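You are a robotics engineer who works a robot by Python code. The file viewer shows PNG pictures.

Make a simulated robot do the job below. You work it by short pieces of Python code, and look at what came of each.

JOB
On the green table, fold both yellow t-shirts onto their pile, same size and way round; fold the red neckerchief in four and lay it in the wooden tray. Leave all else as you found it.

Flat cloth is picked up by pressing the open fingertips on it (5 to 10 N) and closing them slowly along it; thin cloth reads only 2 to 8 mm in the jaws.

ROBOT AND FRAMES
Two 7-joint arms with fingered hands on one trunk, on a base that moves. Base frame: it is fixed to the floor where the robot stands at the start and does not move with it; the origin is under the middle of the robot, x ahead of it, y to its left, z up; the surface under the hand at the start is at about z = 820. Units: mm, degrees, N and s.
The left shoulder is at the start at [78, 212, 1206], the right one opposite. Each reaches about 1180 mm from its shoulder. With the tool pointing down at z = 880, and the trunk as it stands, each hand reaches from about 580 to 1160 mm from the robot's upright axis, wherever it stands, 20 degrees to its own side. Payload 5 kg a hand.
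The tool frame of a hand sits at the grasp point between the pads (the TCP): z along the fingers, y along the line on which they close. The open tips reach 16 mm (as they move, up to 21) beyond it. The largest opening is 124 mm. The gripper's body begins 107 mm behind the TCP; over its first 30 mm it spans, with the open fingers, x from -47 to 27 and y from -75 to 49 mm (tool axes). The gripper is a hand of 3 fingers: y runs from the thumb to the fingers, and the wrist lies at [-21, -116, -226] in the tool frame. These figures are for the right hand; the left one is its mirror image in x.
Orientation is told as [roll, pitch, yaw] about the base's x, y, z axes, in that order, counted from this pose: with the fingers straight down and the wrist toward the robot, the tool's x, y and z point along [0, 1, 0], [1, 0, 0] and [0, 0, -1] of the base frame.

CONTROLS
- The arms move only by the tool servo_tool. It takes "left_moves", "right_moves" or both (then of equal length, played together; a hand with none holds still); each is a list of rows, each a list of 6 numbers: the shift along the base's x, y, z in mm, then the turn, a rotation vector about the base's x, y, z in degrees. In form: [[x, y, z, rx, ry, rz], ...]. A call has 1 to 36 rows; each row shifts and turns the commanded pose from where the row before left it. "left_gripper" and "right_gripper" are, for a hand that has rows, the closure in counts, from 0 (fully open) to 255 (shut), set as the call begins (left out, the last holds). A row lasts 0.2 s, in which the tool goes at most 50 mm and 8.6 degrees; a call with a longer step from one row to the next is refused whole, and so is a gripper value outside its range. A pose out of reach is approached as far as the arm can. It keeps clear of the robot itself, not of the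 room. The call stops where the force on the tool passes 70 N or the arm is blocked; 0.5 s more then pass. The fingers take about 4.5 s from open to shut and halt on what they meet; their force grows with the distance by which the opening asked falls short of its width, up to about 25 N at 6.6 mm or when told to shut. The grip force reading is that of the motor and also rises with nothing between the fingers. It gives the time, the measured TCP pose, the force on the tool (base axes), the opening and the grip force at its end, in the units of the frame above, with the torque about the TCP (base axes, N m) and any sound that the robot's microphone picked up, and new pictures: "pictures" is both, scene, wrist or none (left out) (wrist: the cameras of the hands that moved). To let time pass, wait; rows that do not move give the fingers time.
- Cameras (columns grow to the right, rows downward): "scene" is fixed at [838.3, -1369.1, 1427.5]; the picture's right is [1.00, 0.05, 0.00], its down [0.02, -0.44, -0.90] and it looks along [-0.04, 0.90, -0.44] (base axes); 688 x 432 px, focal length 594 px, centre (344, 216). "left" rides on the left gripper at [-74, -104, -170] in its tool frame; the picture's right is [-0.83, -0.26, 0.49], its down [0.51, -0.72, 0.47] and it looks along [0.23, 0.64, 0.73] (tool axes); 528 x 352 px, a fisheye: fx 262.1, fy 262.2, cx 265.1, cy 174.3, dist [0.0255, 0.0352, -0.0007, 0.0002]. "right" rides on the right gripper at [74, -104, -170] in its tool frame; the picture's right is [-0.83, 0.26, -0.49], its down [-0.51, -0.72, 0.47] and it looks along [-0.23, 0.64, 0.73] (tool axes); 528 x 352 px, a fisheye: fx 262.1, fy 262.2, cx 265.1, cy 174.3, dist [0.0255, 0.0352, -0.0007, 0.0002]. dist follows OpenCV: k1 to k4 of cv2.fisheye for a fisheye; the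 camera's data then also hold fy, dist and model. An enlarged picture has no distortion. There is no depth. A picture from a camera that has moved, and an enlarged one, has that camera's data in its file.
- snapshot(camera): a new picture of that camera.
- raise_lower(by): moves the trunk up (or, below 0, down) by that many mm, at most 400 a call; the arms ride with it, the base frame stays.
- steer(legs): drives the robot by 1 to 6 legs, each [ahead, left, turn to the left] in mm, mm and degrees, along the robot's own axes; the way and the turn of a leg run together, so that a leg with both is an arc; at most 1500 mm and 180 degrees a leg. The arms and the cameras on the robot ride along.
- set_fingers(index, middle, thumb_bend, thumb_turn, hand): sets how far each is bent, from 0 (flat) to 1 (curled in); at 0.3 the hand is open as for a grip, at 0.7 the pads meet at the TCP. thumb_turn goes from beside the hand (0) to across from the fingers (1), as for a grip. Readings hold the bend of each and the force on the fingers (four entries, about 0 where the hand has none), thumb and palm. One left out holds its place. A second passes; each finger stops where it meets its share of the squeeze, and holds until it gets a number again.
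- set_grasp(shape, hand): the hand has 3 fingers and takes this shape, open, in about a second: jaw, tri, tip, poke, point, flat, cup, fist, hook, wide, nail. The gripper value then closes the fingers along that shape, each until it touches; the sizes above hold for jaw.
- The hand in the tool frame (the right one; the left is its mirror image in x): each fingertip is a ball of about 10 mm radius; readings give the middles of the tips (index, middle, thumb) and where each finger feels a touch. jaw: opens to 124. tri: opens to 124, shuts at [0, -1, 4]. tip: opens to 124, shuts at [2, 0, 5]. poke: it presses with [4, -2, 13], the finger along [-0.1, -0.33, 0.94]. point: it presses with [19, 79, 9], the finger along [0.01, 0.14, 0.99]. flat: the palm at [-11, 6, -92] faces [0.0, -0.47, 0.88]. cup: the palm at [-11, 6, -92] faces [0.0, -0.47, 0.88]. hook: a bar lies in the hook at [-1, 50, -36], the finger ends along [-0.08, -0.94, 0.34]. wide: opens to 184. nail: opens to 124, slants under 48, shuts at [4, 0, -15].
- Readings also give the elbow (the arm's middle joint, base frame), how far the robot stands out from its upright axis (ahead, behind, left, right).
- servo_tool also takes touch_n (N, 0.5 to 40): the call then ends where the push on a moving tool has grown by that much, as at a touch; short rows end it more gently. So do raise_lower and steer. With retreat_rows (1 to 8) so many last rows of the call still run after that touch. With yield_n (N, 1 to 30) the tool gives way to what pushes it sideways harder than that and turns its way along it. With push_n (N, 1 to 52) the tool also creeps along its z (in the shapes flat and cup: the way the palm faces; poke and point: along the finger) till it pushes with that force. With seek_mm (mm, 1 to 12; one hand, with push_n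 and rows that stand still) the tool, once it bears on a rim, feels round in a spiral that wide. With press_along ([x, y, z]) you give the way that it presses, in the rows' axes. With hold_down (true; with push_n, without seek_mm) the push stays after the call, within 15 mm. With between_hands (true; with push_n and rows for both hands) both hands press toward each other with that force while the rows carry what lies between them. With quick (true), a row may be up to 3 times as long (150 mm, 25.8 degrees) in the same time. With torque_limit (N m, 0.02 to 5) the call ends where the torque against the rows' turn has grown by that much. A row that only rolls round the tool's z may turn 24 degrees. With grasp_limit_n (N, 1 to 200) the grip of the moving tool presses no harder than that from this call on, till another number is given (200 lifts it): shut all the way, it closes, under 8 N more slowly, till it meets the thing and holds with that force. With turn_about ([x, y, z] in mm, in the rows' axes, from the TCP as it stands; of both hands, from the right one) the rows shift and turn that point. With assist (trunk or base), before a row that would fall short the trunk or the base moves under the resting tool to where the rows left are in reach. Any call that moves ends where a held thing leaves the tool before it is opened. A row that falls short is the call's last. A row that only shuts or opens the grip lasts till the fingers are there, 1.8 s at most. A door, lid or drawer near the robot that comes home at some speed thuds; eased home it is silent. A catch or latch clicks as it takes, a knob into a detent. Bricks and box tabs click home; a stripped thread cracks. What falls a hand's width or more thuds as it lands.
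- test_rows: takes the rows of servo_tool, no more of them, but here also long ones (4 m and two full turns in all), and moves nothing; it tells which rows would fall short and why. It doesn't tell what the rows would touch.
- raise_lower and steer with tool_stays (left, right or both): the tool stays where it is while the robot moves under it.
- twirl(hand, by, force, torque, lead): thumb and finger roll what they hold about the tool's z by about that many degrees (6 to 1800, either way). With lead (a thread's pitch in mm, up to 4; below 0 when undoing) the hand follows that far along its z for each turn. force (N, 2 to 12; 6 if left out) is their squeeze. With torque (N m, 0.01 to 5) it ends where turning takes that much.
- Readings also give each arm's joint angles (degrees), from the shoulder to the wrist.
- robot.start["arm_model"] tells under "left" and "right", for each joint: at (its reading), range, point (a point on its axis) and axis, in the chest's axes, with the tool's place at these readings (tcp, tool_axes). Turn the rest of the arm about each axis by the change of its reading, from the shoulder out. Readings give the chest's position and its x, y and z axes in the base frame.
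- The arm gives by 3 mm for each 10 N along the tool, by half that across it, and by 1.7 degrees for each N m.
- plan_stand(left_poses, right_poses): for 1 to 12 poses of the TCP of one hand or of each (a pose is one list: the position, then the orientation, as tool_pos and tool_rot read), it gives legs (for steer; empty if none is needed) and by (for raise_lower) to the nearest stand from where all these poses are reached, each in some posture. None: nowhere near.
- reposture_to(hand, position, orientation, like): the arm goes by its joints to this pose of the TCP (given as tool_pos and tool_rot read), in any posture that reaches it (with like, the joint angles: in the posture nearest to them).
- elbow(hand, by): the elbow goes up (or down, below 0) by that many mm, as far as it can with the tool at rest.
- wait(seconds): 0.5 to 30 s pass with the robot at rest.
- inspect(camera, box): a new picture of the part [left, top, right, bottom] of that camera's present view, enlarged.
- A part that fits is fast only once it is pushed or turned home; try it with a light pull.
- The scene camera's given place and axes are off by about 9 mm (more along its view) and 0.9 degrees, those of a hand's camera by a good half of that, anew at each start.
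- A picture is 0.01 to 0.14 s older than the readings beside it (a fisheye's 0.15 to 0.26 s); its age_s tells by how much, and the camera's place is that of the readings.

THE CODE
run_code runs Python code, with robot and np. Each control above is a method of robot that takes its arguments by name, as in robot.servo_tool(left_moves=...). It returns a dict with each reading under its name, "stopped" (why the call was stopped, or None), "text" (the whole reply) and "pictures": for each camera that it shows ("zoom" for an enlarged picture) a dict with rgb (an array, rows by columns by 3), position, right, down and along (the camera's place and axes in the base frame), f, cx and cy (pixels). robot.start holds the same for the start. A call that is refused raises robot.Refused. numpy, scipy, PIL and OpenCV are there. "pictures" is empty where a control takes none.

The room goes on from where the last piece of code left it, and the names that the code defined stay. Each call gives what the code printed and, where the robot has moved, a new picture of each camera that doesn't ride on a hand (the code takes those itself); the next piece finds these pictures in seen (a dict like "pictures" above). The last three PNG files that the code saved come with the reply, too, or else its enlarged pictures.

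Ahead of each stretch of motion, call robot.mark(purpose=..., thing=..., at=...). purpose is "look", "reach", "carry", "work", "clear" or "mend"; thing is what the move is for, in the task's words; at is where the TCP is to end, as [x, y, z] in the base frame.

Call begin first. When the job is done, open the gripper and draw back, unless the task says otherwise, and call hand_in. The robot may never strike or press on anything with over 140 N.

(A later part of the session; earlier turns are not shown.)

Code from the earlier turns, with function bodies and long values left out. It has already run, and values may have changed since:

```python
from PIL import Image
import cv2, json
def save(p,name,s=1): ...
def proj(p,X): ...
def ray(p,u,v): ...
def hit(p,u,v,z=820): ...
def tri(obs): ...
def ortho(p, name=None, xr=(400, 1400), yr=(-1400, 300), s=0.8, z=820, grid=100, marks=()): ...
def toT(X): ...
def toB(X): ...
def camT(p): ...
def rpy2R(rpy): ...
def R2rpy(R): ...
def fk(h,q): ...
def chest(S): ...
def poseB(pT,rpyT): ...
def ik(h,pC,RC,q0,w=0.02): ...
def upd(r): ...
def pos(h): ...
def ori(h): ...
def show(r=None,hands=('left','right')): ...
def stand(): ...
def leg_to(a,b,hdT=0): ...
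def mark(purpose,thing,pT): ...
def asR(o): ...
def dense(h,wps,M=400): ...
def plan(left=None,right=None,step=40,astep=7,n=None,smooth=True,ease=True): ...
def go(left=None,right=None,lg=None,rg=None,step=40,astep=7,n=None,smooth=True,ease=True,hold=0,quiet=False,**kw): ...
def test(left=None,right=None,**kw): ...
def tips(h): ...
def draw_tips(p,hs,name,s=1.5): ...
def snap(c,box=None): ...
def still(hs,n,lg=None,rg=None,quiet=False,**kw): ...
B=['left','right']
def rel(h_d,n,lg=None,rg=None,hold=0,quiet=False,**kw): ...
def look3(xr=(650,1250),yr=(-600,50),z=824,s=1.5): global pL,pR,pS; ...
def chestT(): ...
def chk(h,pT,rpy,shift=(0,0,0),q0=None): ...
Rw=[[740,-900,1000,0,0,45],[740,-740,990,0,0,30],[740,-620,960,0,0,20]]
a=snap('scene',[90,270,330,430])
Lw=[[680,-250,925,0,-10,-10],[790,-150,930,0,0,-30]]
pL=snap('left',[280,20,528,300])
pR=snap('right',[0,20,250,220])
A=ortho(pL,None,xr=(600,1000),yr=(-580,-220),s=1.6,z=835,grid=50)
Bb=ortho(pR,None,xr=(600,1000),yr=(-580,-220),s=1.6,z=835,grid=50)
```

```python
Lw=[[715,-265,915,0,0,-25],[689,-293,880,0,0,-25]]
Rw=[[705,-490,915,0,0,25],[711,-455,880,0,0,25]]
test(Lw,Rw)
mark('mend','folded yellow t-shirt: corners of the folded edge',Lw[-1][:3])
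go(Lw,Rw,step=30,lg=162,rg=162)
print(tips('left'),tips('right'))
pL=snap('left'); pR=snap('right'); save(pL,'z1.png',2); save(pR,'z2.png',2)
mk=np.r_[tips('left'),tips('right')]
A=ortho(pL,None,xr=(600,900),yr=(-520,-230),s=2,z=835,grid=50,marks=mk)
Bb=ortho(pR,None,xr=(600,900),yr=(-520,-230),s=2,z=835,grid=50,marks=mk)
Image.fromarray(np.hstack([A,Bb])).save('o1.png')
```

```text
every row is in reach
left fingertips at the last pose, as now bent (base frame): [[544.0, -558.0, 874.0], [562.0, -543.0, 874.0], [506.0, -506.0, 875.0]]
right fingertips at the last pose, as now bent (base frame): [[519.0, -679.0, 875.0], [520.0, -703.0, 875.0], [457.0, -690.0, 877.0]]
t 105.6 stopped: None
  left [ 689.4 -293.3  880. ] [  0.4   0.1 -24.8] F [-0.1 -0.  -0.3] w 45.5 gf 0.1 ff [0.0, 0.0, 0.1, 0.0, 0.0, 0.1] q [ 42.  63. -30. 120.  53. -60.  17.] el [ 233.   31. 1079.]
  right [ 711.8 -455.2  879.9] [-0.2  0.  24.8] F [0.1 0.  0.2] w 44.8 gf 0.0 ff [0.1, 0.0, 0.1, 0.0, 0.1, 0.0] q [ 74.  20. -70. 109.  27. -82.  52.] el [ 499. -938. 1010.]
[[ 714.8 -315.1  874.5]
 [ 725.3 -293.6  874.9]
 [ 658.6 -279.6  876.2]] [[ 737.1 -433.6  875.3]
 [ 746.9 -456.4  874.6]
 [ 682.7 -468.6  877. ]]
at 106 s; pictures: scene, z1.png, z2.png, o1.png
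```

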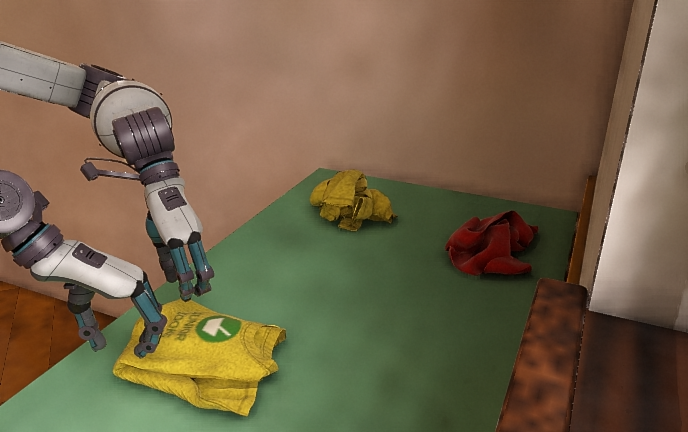

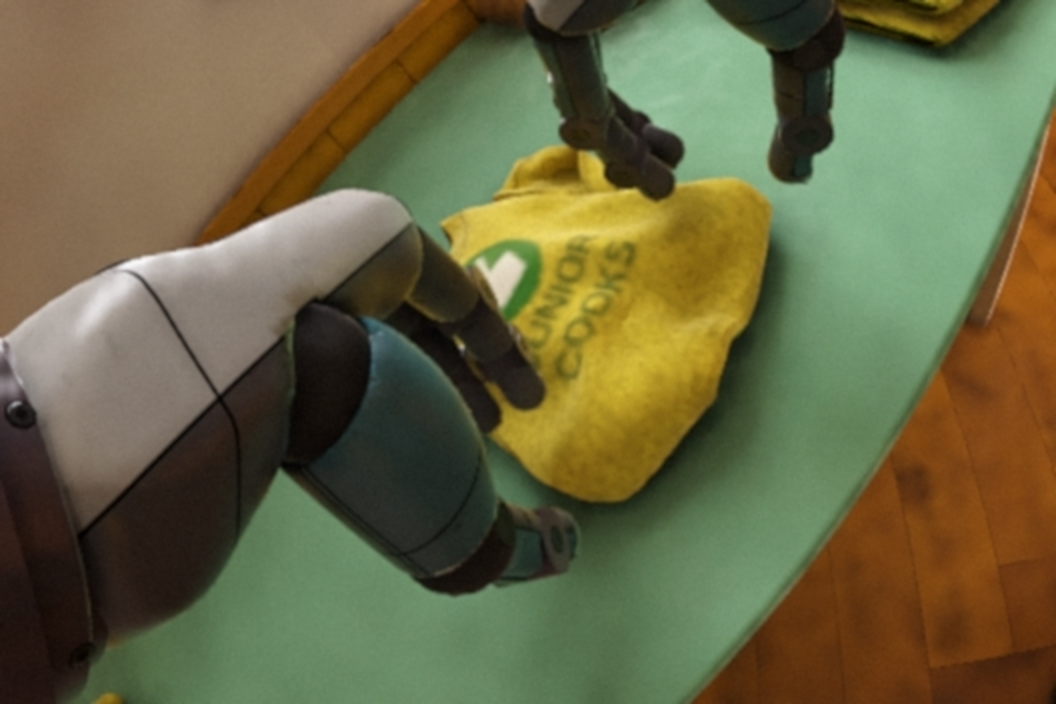

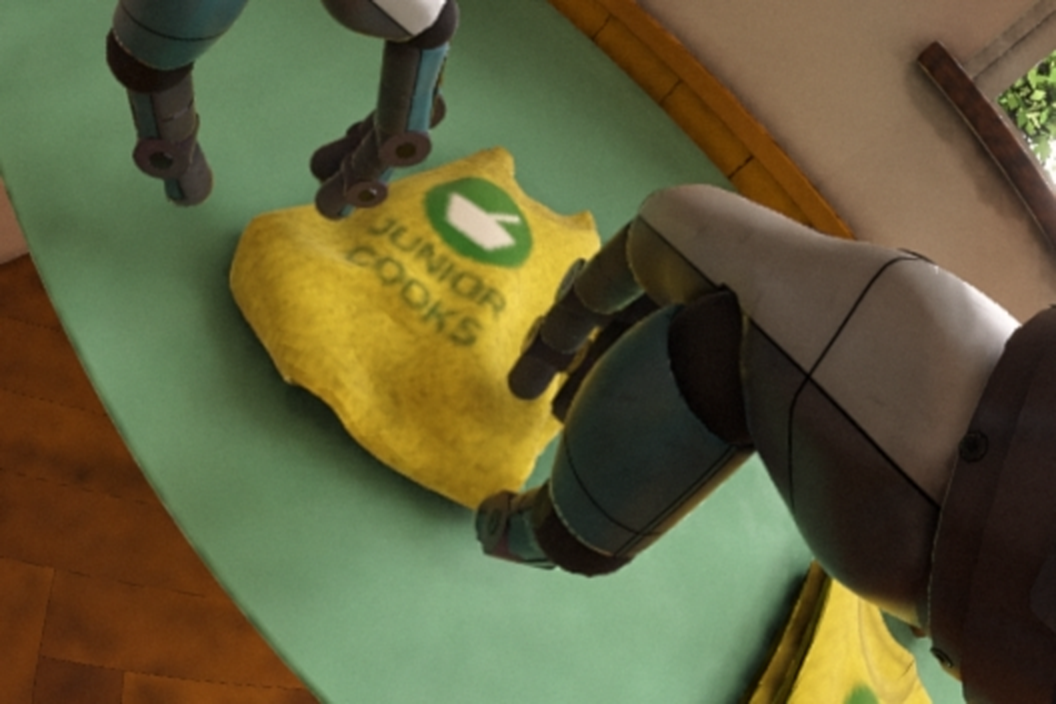

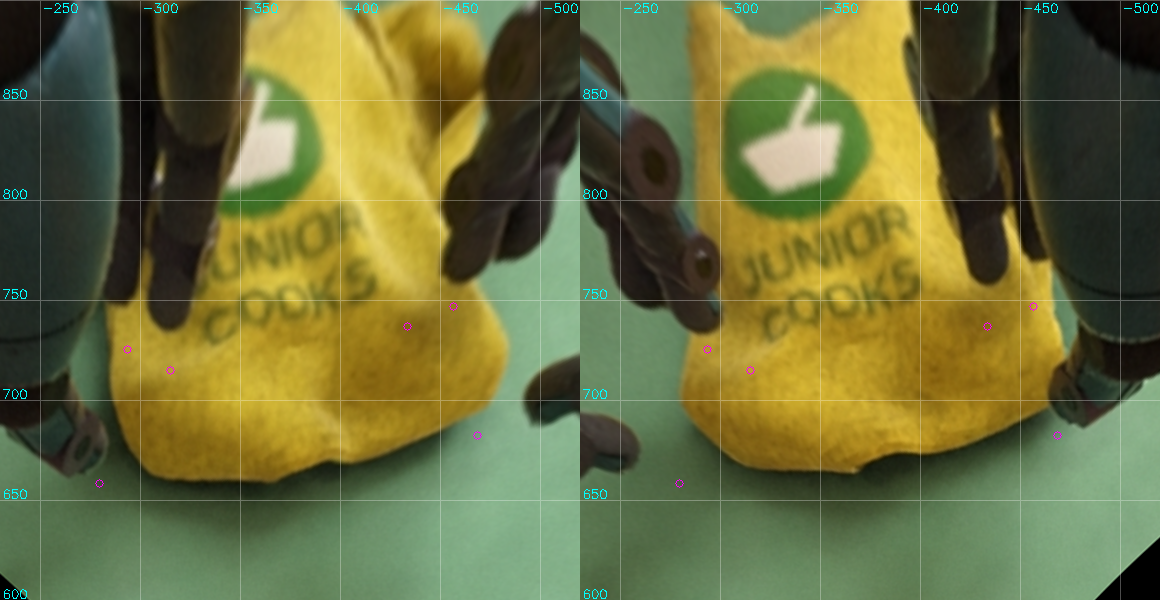

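```python
go([[689,-306,846,0,-5,-25]],[[711,-451,846,0,-5,25]],step=12,quiet=True)
still(B,7,push_n=6)
r=rel({'left':[18,-8,0],'right':[18,8,0]},7,lg=255,rg=255,hold=4,push_n=6,grasp_limit_n=18)
print(r['left_fingertips'],r['right_fingertips'])
r=go([[720,-308,890,0,-8,-22],[745,-305,950,0,-12,-20]],[[730,-447,890,0,-8,22],[745,-452,950,0,-12,20]],step=20)
a=snap('scene',[60,200,330,430]); save(a,'z3.png',1.5)
pL=snap('left'); pR=snap('right'); save(pL,'z1.png',2); save(pR,'z2.png',2)
```

```text
t 108.9 stopped: None
  left [ 689.4 -306.   836.9] [ -0.2  -5.4 -25.2] F [-0.1  0.2  3.9] w 45.5 gf 0.2 ff [0.0, 0.1, 0.0, 0.0, 0.0, 0.0] q [ 35.  62. -30. 118.  47. -50.  18.] el [ 212.   24. 1060.]
  right [ 710.7 -450.2  835.4] [ 0.1 -5.1 25.2] F [-0.4 -0.8  4.2] w 46.1 gf 0.1 ff [0.0, 0.1, 0.0, 0.1, 0.1, 0.1] q [ 69.  21. -72. 108.  19. -75.  54.] el [ 475. -948.  986.]
t 111.8 stopped: None
  left [ 708.3 -313.6  838.6] [ -0.1  -5.3 -25.2] F [0.3 1.5 6.6] w 0.0 gf 17.7 ff [0.1, 0.0, 0.0, 0.1, 0.0, 0.1] q [ 38.  59. -31. 116.  47. -52.  16.] el [ 228.   14. 1047.]
  right [ 728.6 -442.1  837.9] [ 0.1 -5.1 25.2] F [ 0.7 -0.3  5.3] w 0.0 gf 17.8 ff [0.0, 0.0, 0.0, 0.0, 0.1, 0.0] q [ 70.  20. -72. 105.  20. -74.  52.] el [ 482. -937.  990.]
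[[-9.8, 6.7, 6.4], [15.5, 3.5, 4.3], [-0.2, -15.5, 5.3]] [[8.7, 6.2, 6.1], [-14.6, 8.3, 5.0], [0.8, -16.2, 5.1]]
t 114.1 stopped: None
  left [ 744.5 -305.4  945.7] [ -0.4 -11.6 -20.1] F [-0.4 -0.5 -0.7] w 0.0 gf 18.2 ff [0.0, 0.0, 0.0, 0.0, 0.0, 0.0] q [ 43.  60. -25. 120.  48. -56.  23.] el [ 245.   20. 1066.]
  right [ 745.9 -452.3  946.5] [  0.2 -11.6  20.3] F [ 0.1  0.4 -0.2] w 0.0 gf 18.2 ff [0.0, 0.1, 0.1, 0.0, 0.0, 0.1] q [ 74.  20. -67. 113.  18. -82.  56.] el [ 503. -940. 1017.]
at 114 s; pictures: scene, z3.png, z1.png, z2.png
```

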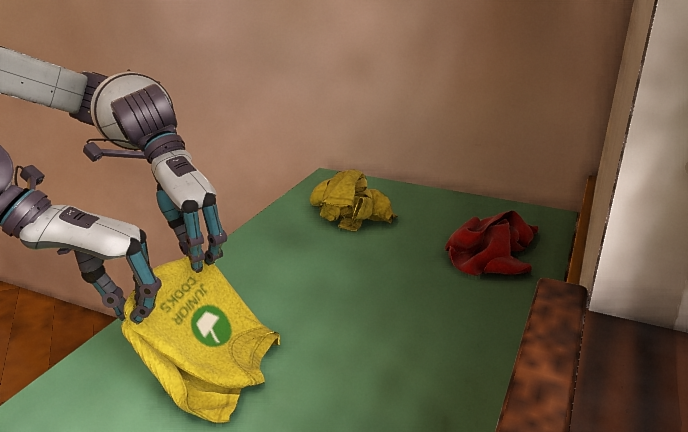

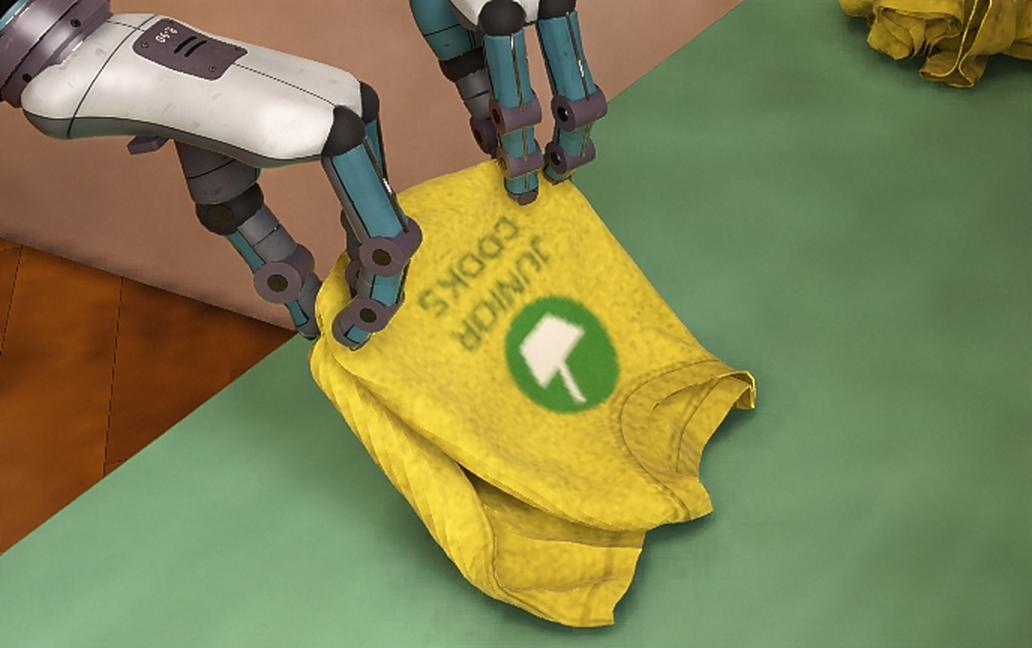

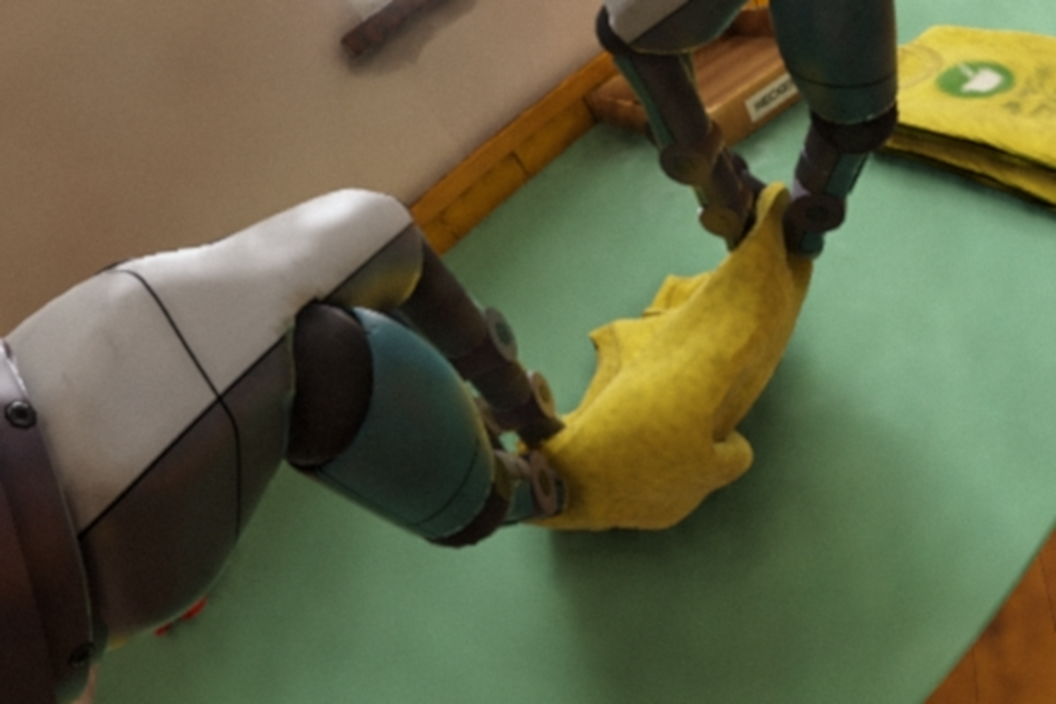

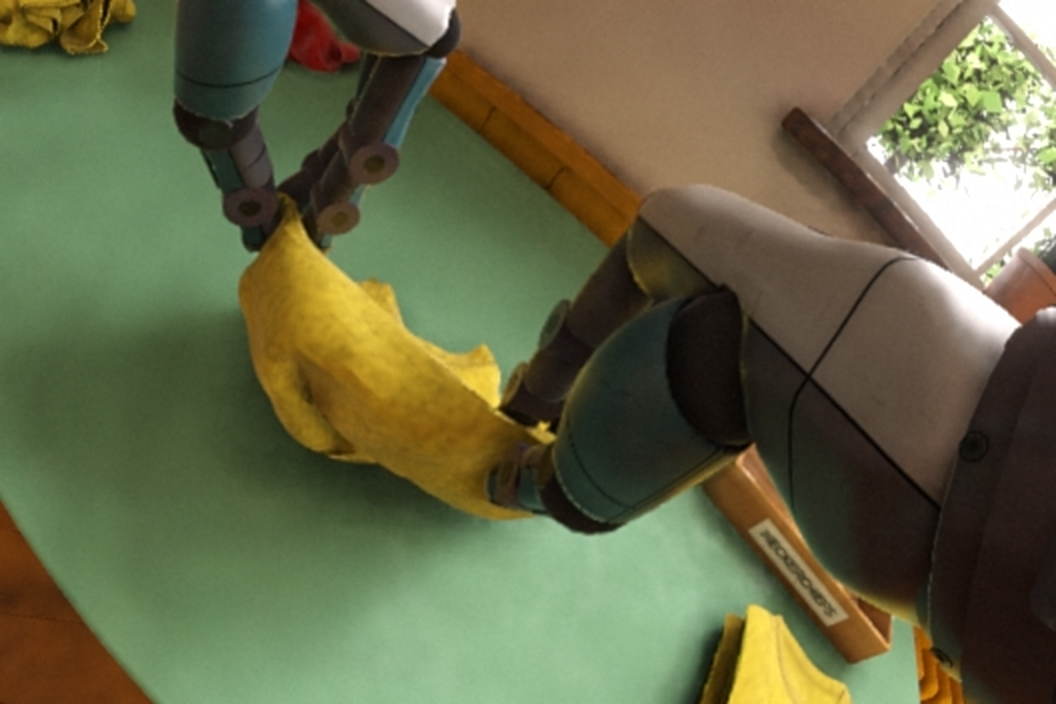

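```python
r=go([[775,-301,1020,0,-14,-16],[810,-297,1095,0,-15,-14]],[[775,-457,1020,0,-14,16],[810,-461,1095,0,-15,14]],step=20)
a=snap('scene',[100,120,380,400]); save(a,'z3.png',1.5)
pL=snap('left'); pR=snap('right'); save(pL,'z1.png',2); save(pR,'z2.png',2)
```

```text
t 116.8 stopped: None
  left [ 810.2 -296.9 1094.2] [  0.2 -14.9 -14. ] F [-0.6 -1.8 -0.7] w 0.0 gf 18.4 ff [0.1, 0.1, 0.0, 0.1, 0.0, 0.0] q [ 61.  55. -24. 117.  50. -71.  25.] el [ 329.   -2. 1086.]
  right [ 809.8 -460.4 1094.9] [ -0.  -15.   13.9] F [ 0.1  1.7 -0.3] w 0.0 gf 18.3 ff [0.1, 0.0, 0.0, 0.1, 0.1, 0.0] q [ 85.  16. -60. 109.  23. -91.  55.] el [ 555. -910. 1091.]
at 118 s; pictures: scene, z3.png, z1.png, z2.png
```

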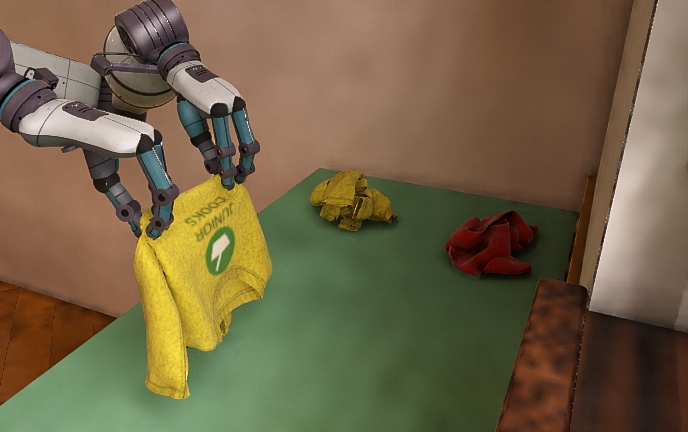

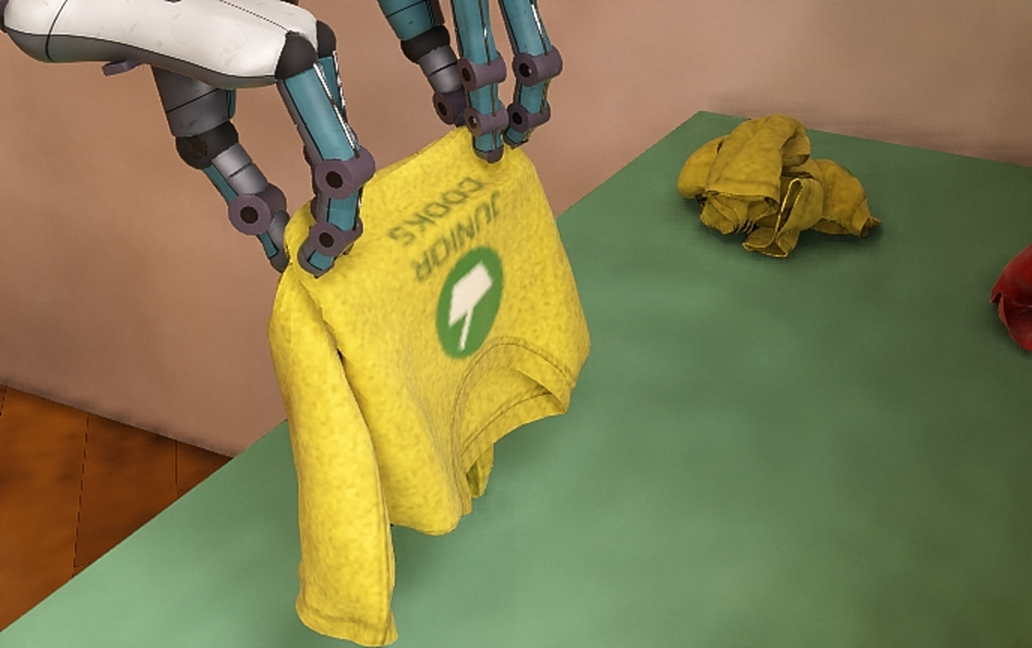

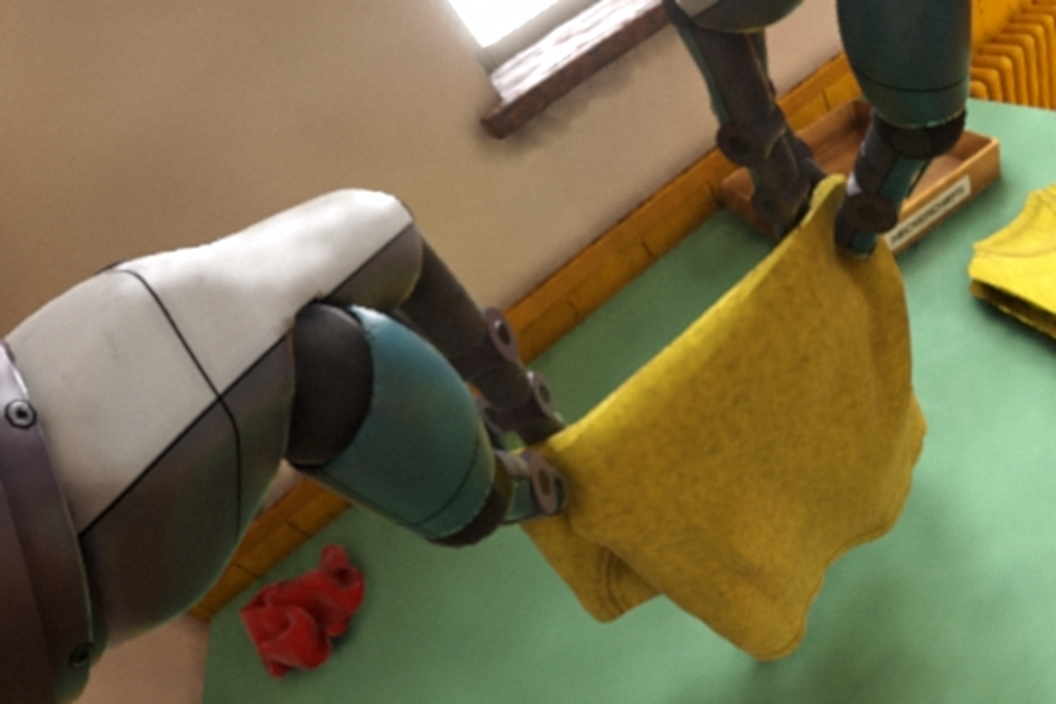

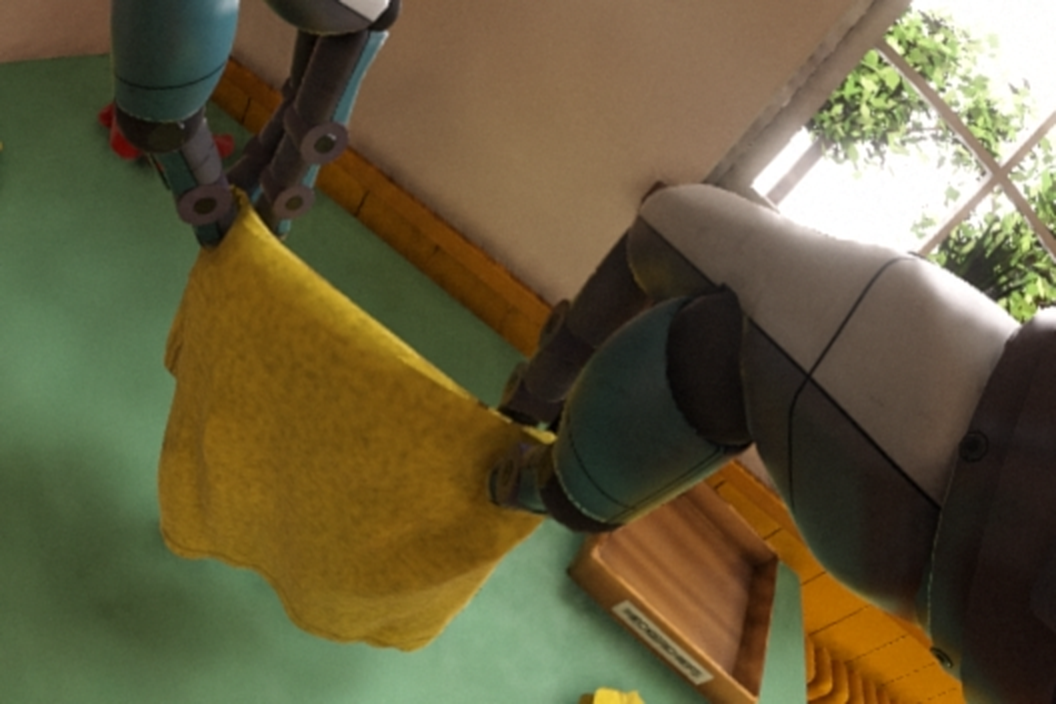

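```python
def vortho(p,name,a0,br=(-550,-200),zr=(800,1150),s=2,grid=50,axis='a'):
    W=int((br[1]-br[0])*s); H=int((zr[1]-zr[0])*s)
    cc,rr=np.meshgrid(np.arange(W),np.arange(H))
    if axis=='a': X=np.stack([np.full(cc.shape,a0,float),br[1]-cc/s,zr[1]-rr/s],-1)
    else: X=np.stack([br[0]+cc/s,np.full(cc.shape,a0,float),zr[1]-rr/s],-1)
    uv=proj(p,X).astype(np.float32)
    im=cv2.remap(p['rgb'],uv[...,0],uv[...,1],cv2.INTER_CUBIC); ov=im.copy()
    zs=range(int(np.ceil(zr[0]/grid))*grid,zr[1]+1,grid); bs=range(int(np.ceil(br[0]/grid))*grid,br[1]+1,grid)
    col=lambda b:int(round(((br[1]-b) if axis=='a' else (b-br[0]))*s))
    for z in zs: r=int(round((zr[1]-z)*s)); cv2.line(ov,(0,r),(W,r),(255,255,255),1)
    for b in bs: cv2.line(ov,(col(b),0),(col(b),H),(255,255,255),1)
    im=cv2.addWeighted(ov,0.3,im,0.7,0)
    for z in zs: cv2.putText(im,str(z),(2,int(round((zr[1]-z)*s))-2),0,0.42,(0,255,255),1)
    for b in bs: cv2.putText(im,str(b),(col(b)+2,12),0,0.42,(0,255,255),1)
    if name: Image.fromarray(im).save(name)
    return im
pLz=snap('left',[240,90,480,340]); pRz=snap('right',[70,100,300,340])
Image.fromarray(np.hstack([vortho(a,None,825,s=1.7),vortho(pRz,None,790,s=1.7)])).save('o1.png')
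save(pLz,'z1.png',1.8); save(pRz,'z2.png',1.8)
```

```text
at 118 s; pictures: o1.png, z1.png, z2.png
```

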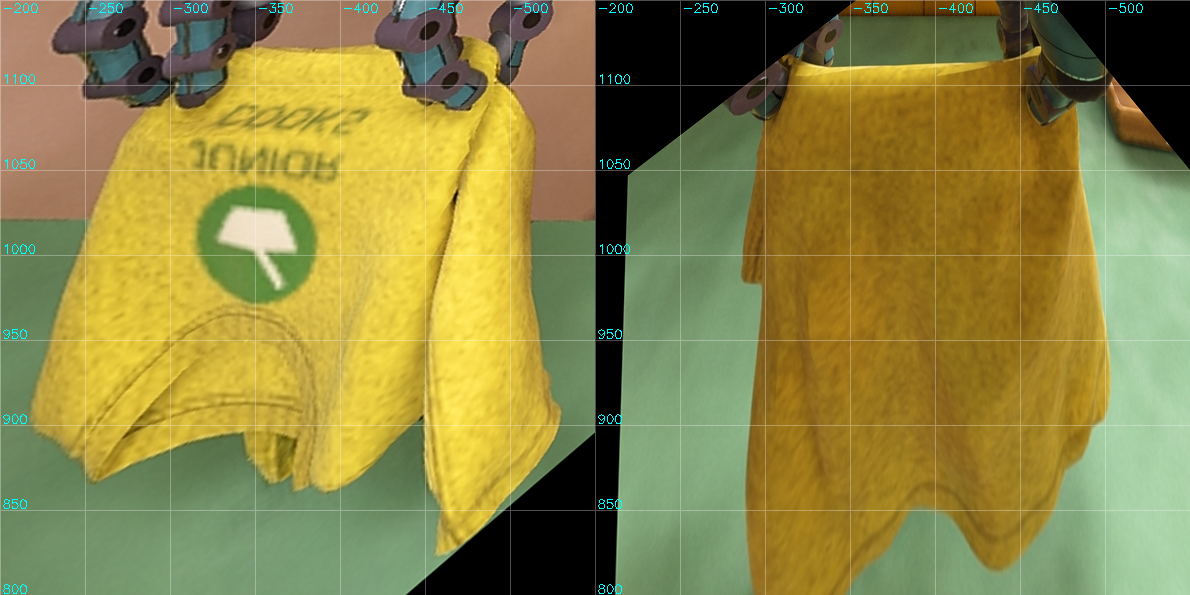

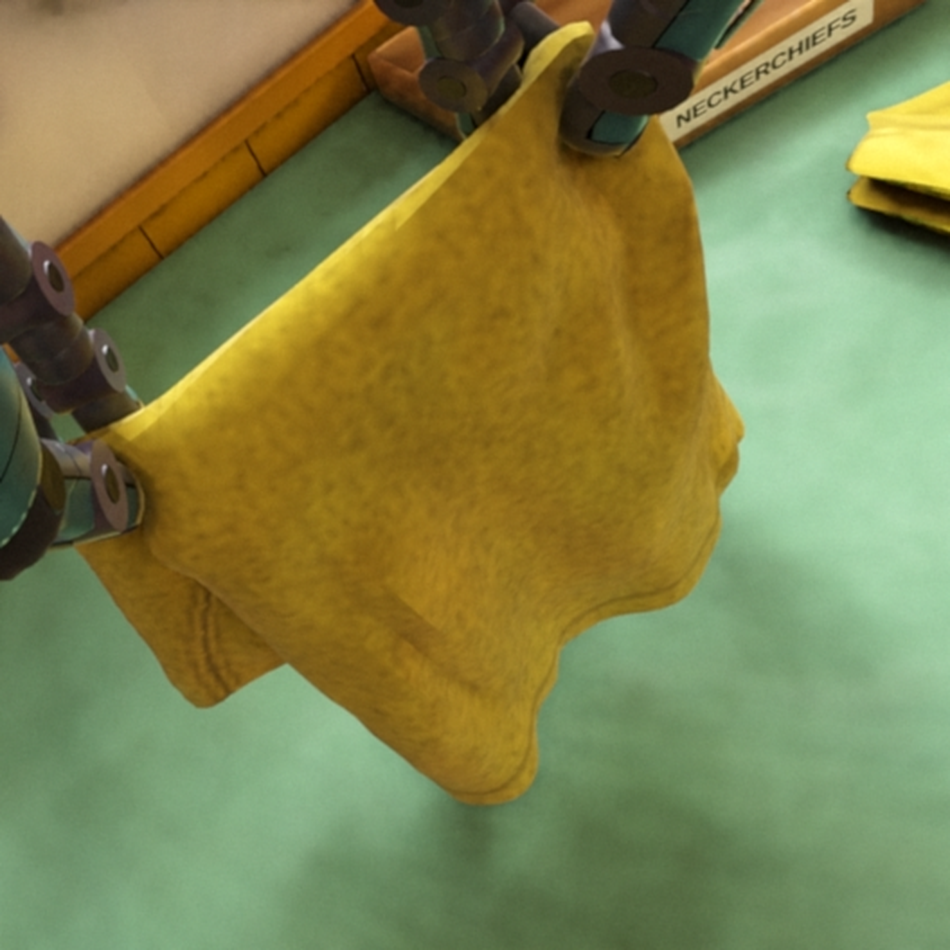

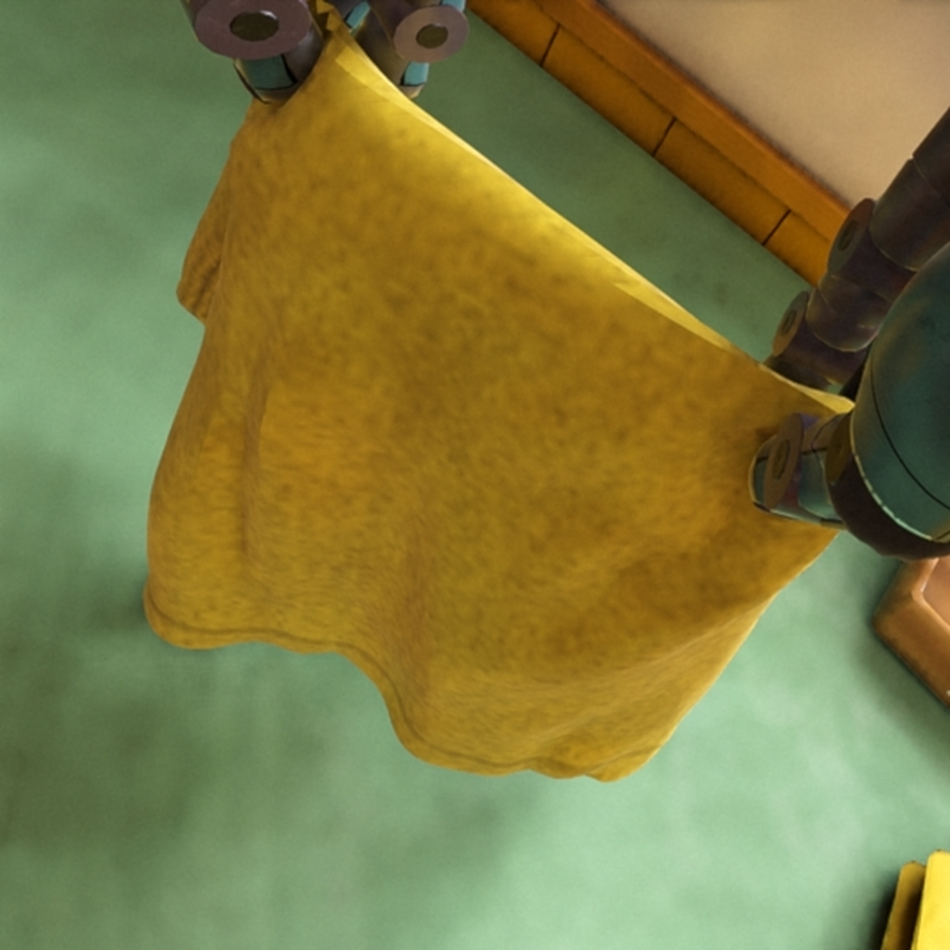

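```python
def pair(a,z,bc,half,pitch,yaw): return [a,bc+half,z,0,pitch,-yaw],[a,bc-half,z,0,pitch,yaw]
def pairs(lst): 
    o=[pair(*l) for l in lst]; return [x[0] for x in o],[x[1] for x in o]
Lw,Rw=pairs([(720,1095,-379,82,-15,14),(670,1078,-379,82,-15,14)])
L2,R2=pairs([(745,1030,-379,82,-10,14),(815,960,-379,82,-5,14),(870,895,-379,82,0,14),(905,848,-379,82,0,14)])
test(Lw+L2,Rw+R2)
mark('mend','folded yellow t-shirt: lay down to reopen',[905,-297,848])
go(Lw,Rw,step=25,quiet=True)
go(L2,R2,step=22)
a=snap('scene',[90,230,360,430]); save(a,'z3.png',1.5)
pL=snap('left'); pR=snap('right'); save(pL,'z1.png',2); save(pR,'z2.png',2)
```

```text
every row is in reach
left fingertips at the last pose, as now bent (base frame): [[727.0, -627.0, 843.0], [739.0, -603.0, 844.0], [716.0, -606.0, 844.0]]
right fingertips at the last pose, as now bent (base frame): [[675.0, -759.0, 842.0], [673.0, -783.0, 843.0], [651.0, -765.0, 843.0]]
t 124.7 stopped: None
  left [ 904.6 -296.6  848.7] [ -0.2  -0.2 -14.1] F [ 0.  -2.2  0.8] w 0.0 gf 18.4 ff [0.0, 0.1, 0.0, 0.0, 0.0, 0.0] q [ 61.  41. -36.  87.  46. -64.  12.] el [ 387.  -91. 1015.]
  right [ 905.  -460.4  848.8] [-0.4 -0.1 13.9] F [0.  2.1 0.5] w 0.0 gf 18.3 ff [0.0, 0.1, 0.1, 0.0, 0.0, 0.1] q [ 78.  10. -65.  77.  27. -71.  46.] el [ 535. -862. 1037.]
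at 125 s; pictures: scene, z3.png, z1.png, z2.png
```

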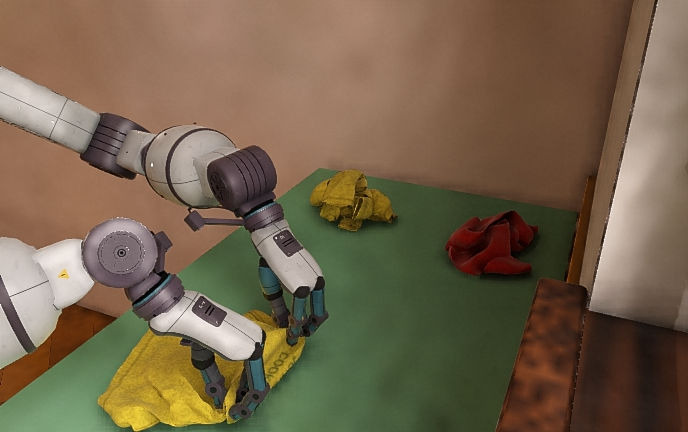

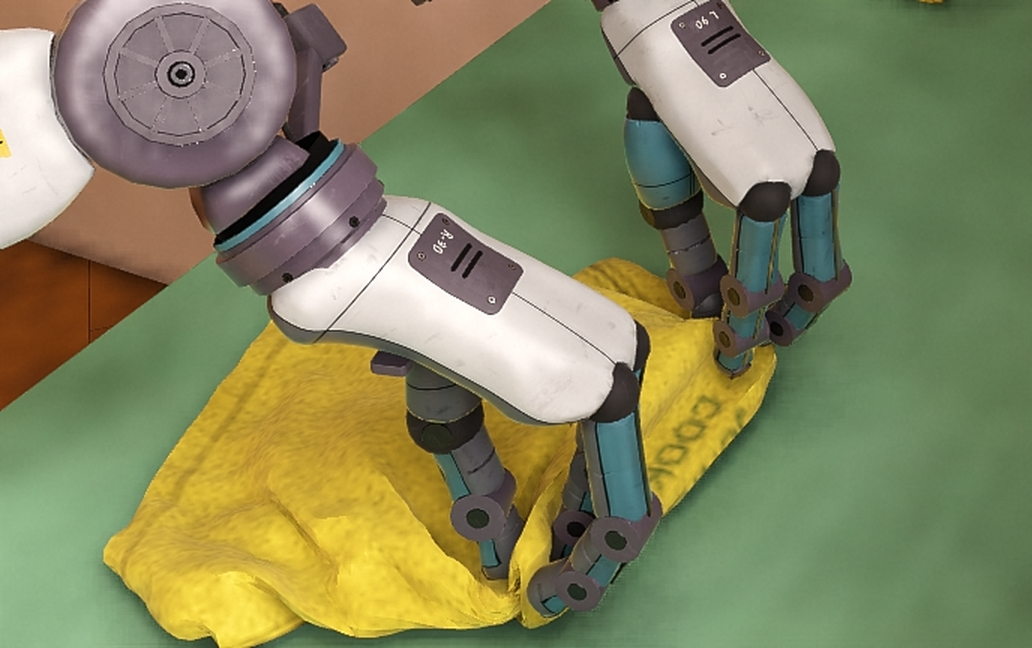

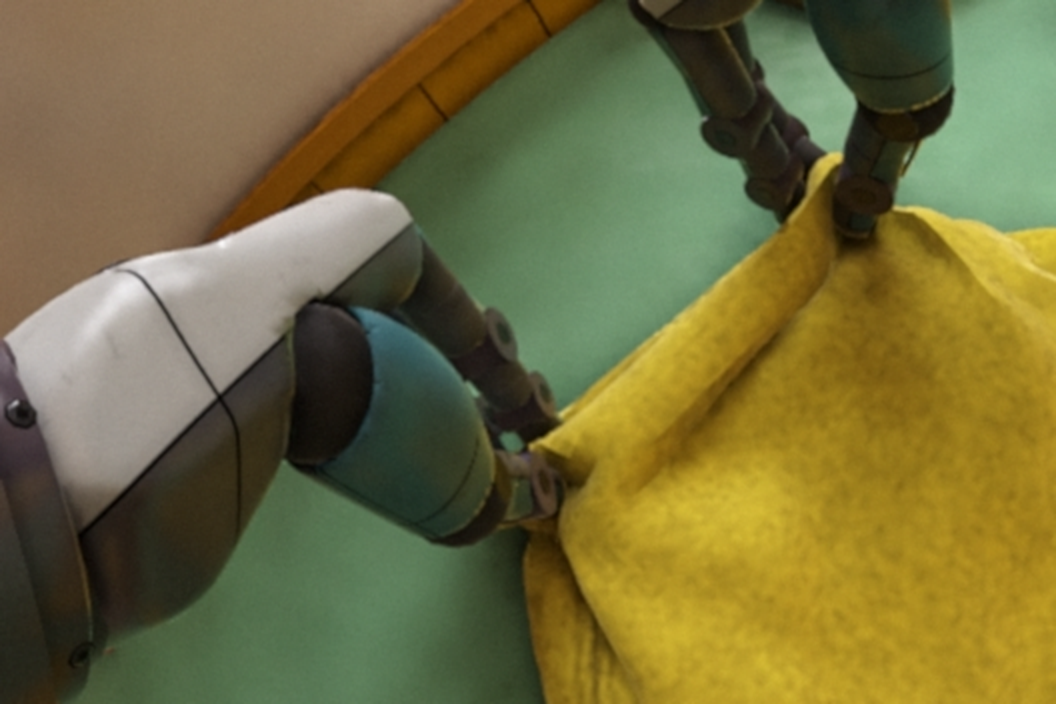

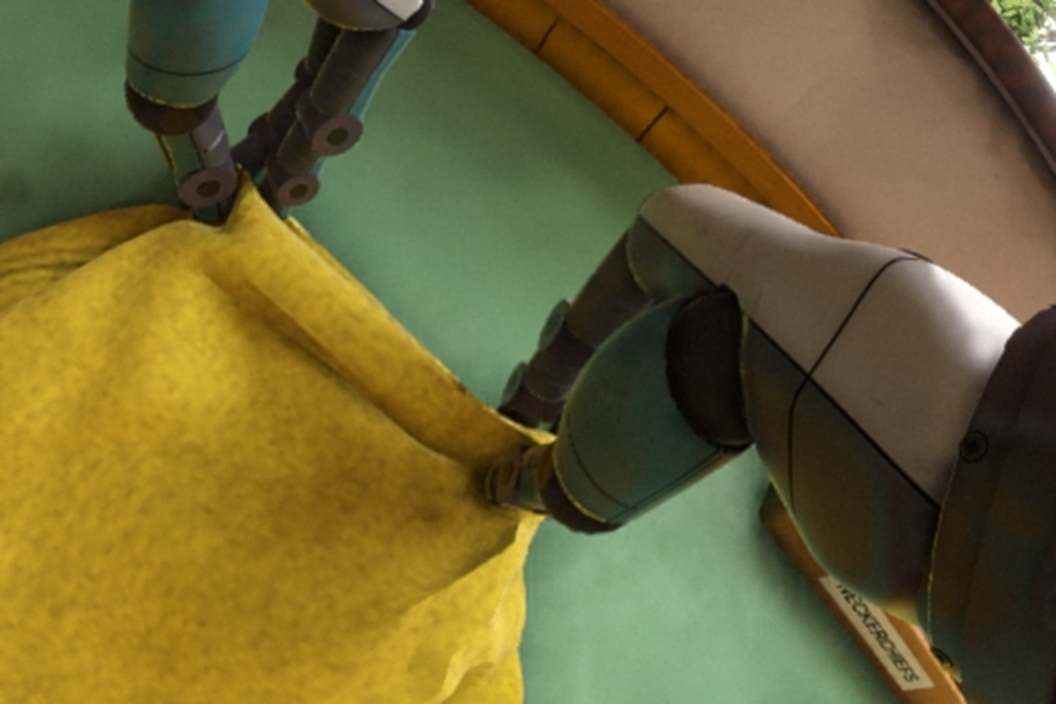

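```python
mark('mend','folded yellow t-shirt: hem corners',[720,-280,960])
go([[915,-297,850,0,0,-14],[920,-297,880,0,0,-14]],[[915,-460,850,0,0,14],[920,-460,880,0,0,14]],step=6,lg=175,rg=175,quiet=True)
go([[850,-285,945,0,0,-12],[730,-275,955,0,0,-8]],[[850,-480,945,0,0,12],[730,-510,955,0,0,8]],step=40)
a=snap('scene',[80,270,340,430]); save(a,'z3.png',1.5)
pL=snap('left',[230,0,528,352]); pR=snap('right',[0,0,300,352]); save(pR,'z2.png',1.8)
A=ortho(pL,None,xr=(570,970),yr=(-580,-200),s=1.7,z=832,grid=50)
Bb=ortho(pR,None,xr=(570,970),yr=(-580,-200),s=1.7,z=832,grid=50)
Image.fromarray(np.hstack([A,Bb])).save('o1.png')
```

```text
t 128.7 stopped: None
  left [ 730.2 -275.   955.2] [ 0.   0.1 -8.1] F [ 0.1 -0.2 -0.3] w 40.3 gf 0.1 ff [0.0, 0.1, 0.0, 0.0, 0.0, 0.0] q [ 49.  59. -27. 120.  48. -74.  32.] el [ 272.   16. 1074.]
  right [ 730.8 -509.8  955.4] [0.3 0.  8.4] F [ 0.2 -0.3 -0.2] w 40.3 gf 0.1 ff [0.1, 0.0, 0.0, 0.0, 0.0, 0.0] q [ 76.  21. -63. 114.  26. -97.  61.] el [ 508. -950. 1028.]
at 129 s; pictures: scene, z3.png, z2.png, o1.png
```

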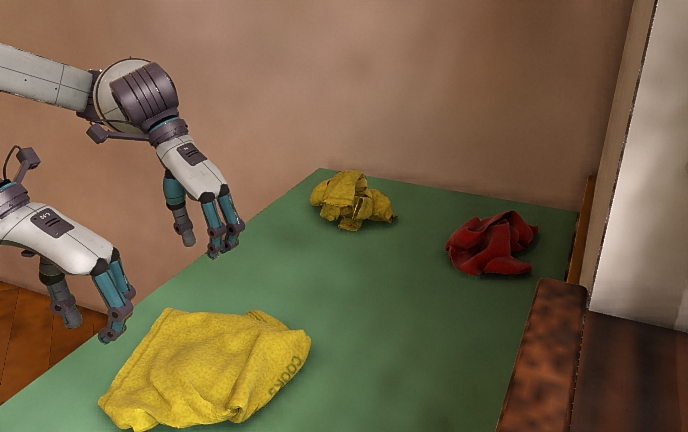

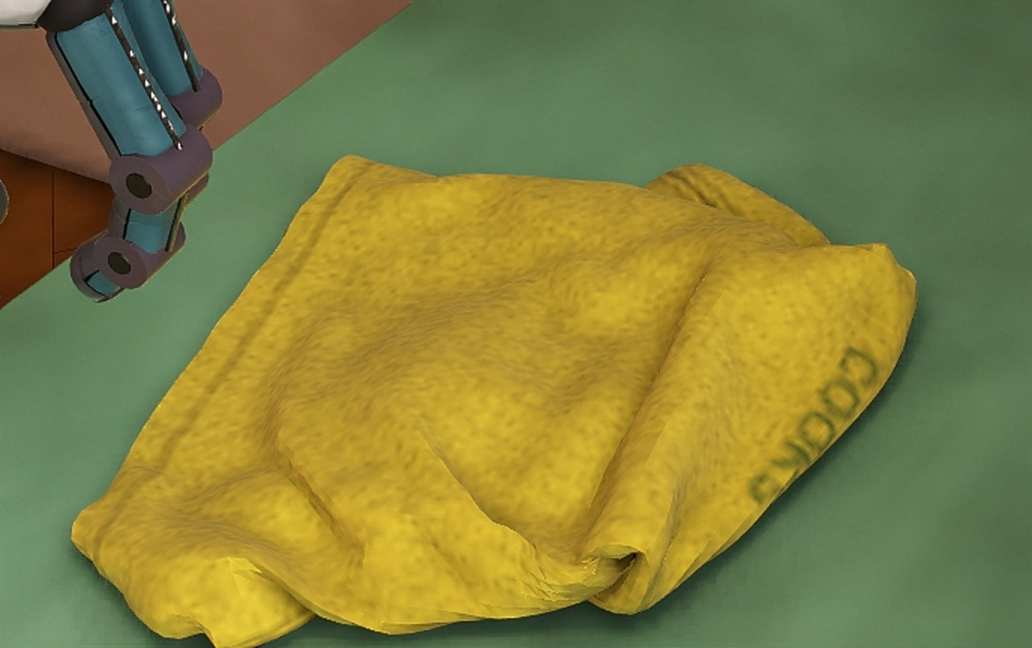

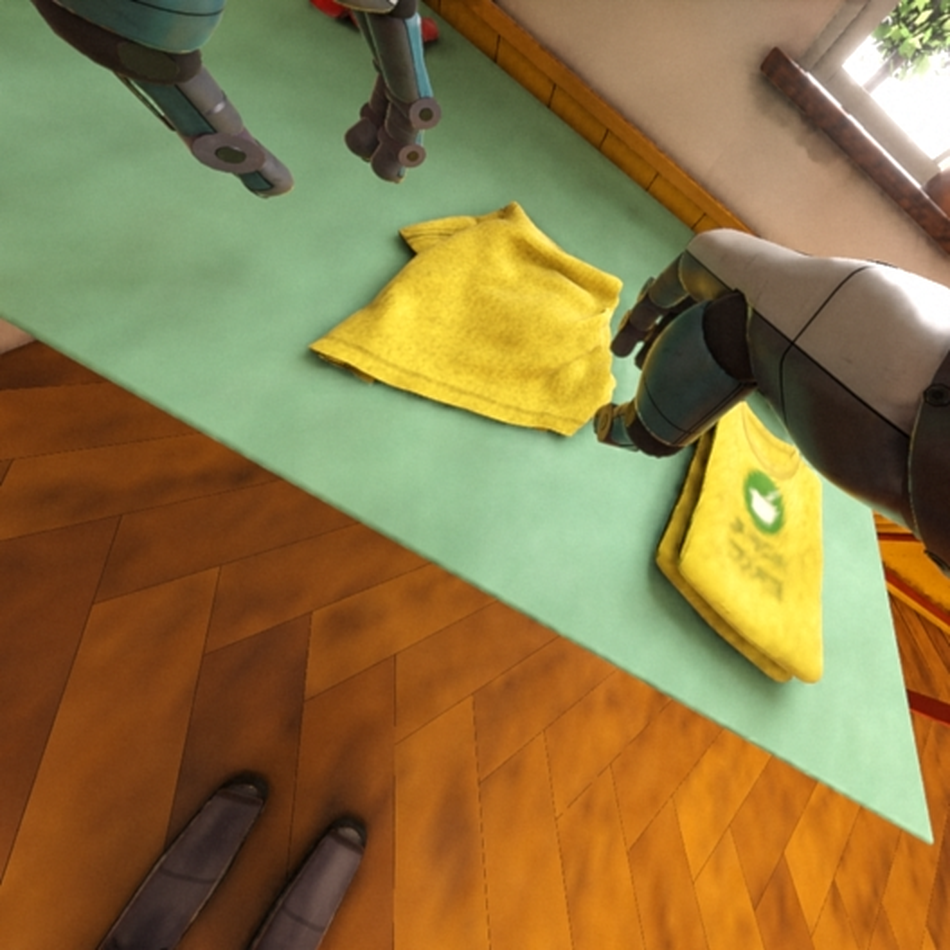

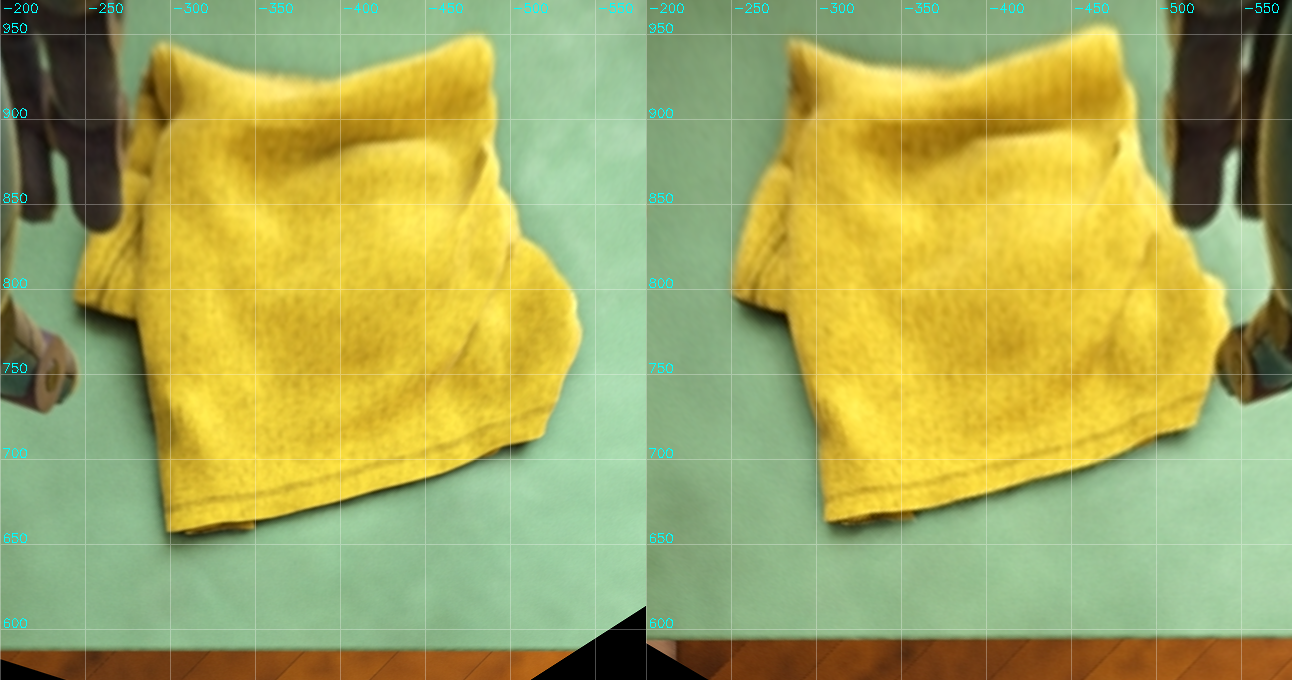

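```python
a=snap('scene',[85,375,205,432]); save(a,'z1.png',1.5)
b=snap('right',[150,150,270,290]); save(b,'z2.png',1.8)
c=snap('left',[330,60,500,230]); save(c,'z3.png',1.8)
```

```text
at 129 s; pictures: z1.png, z2.png, z3.png
```

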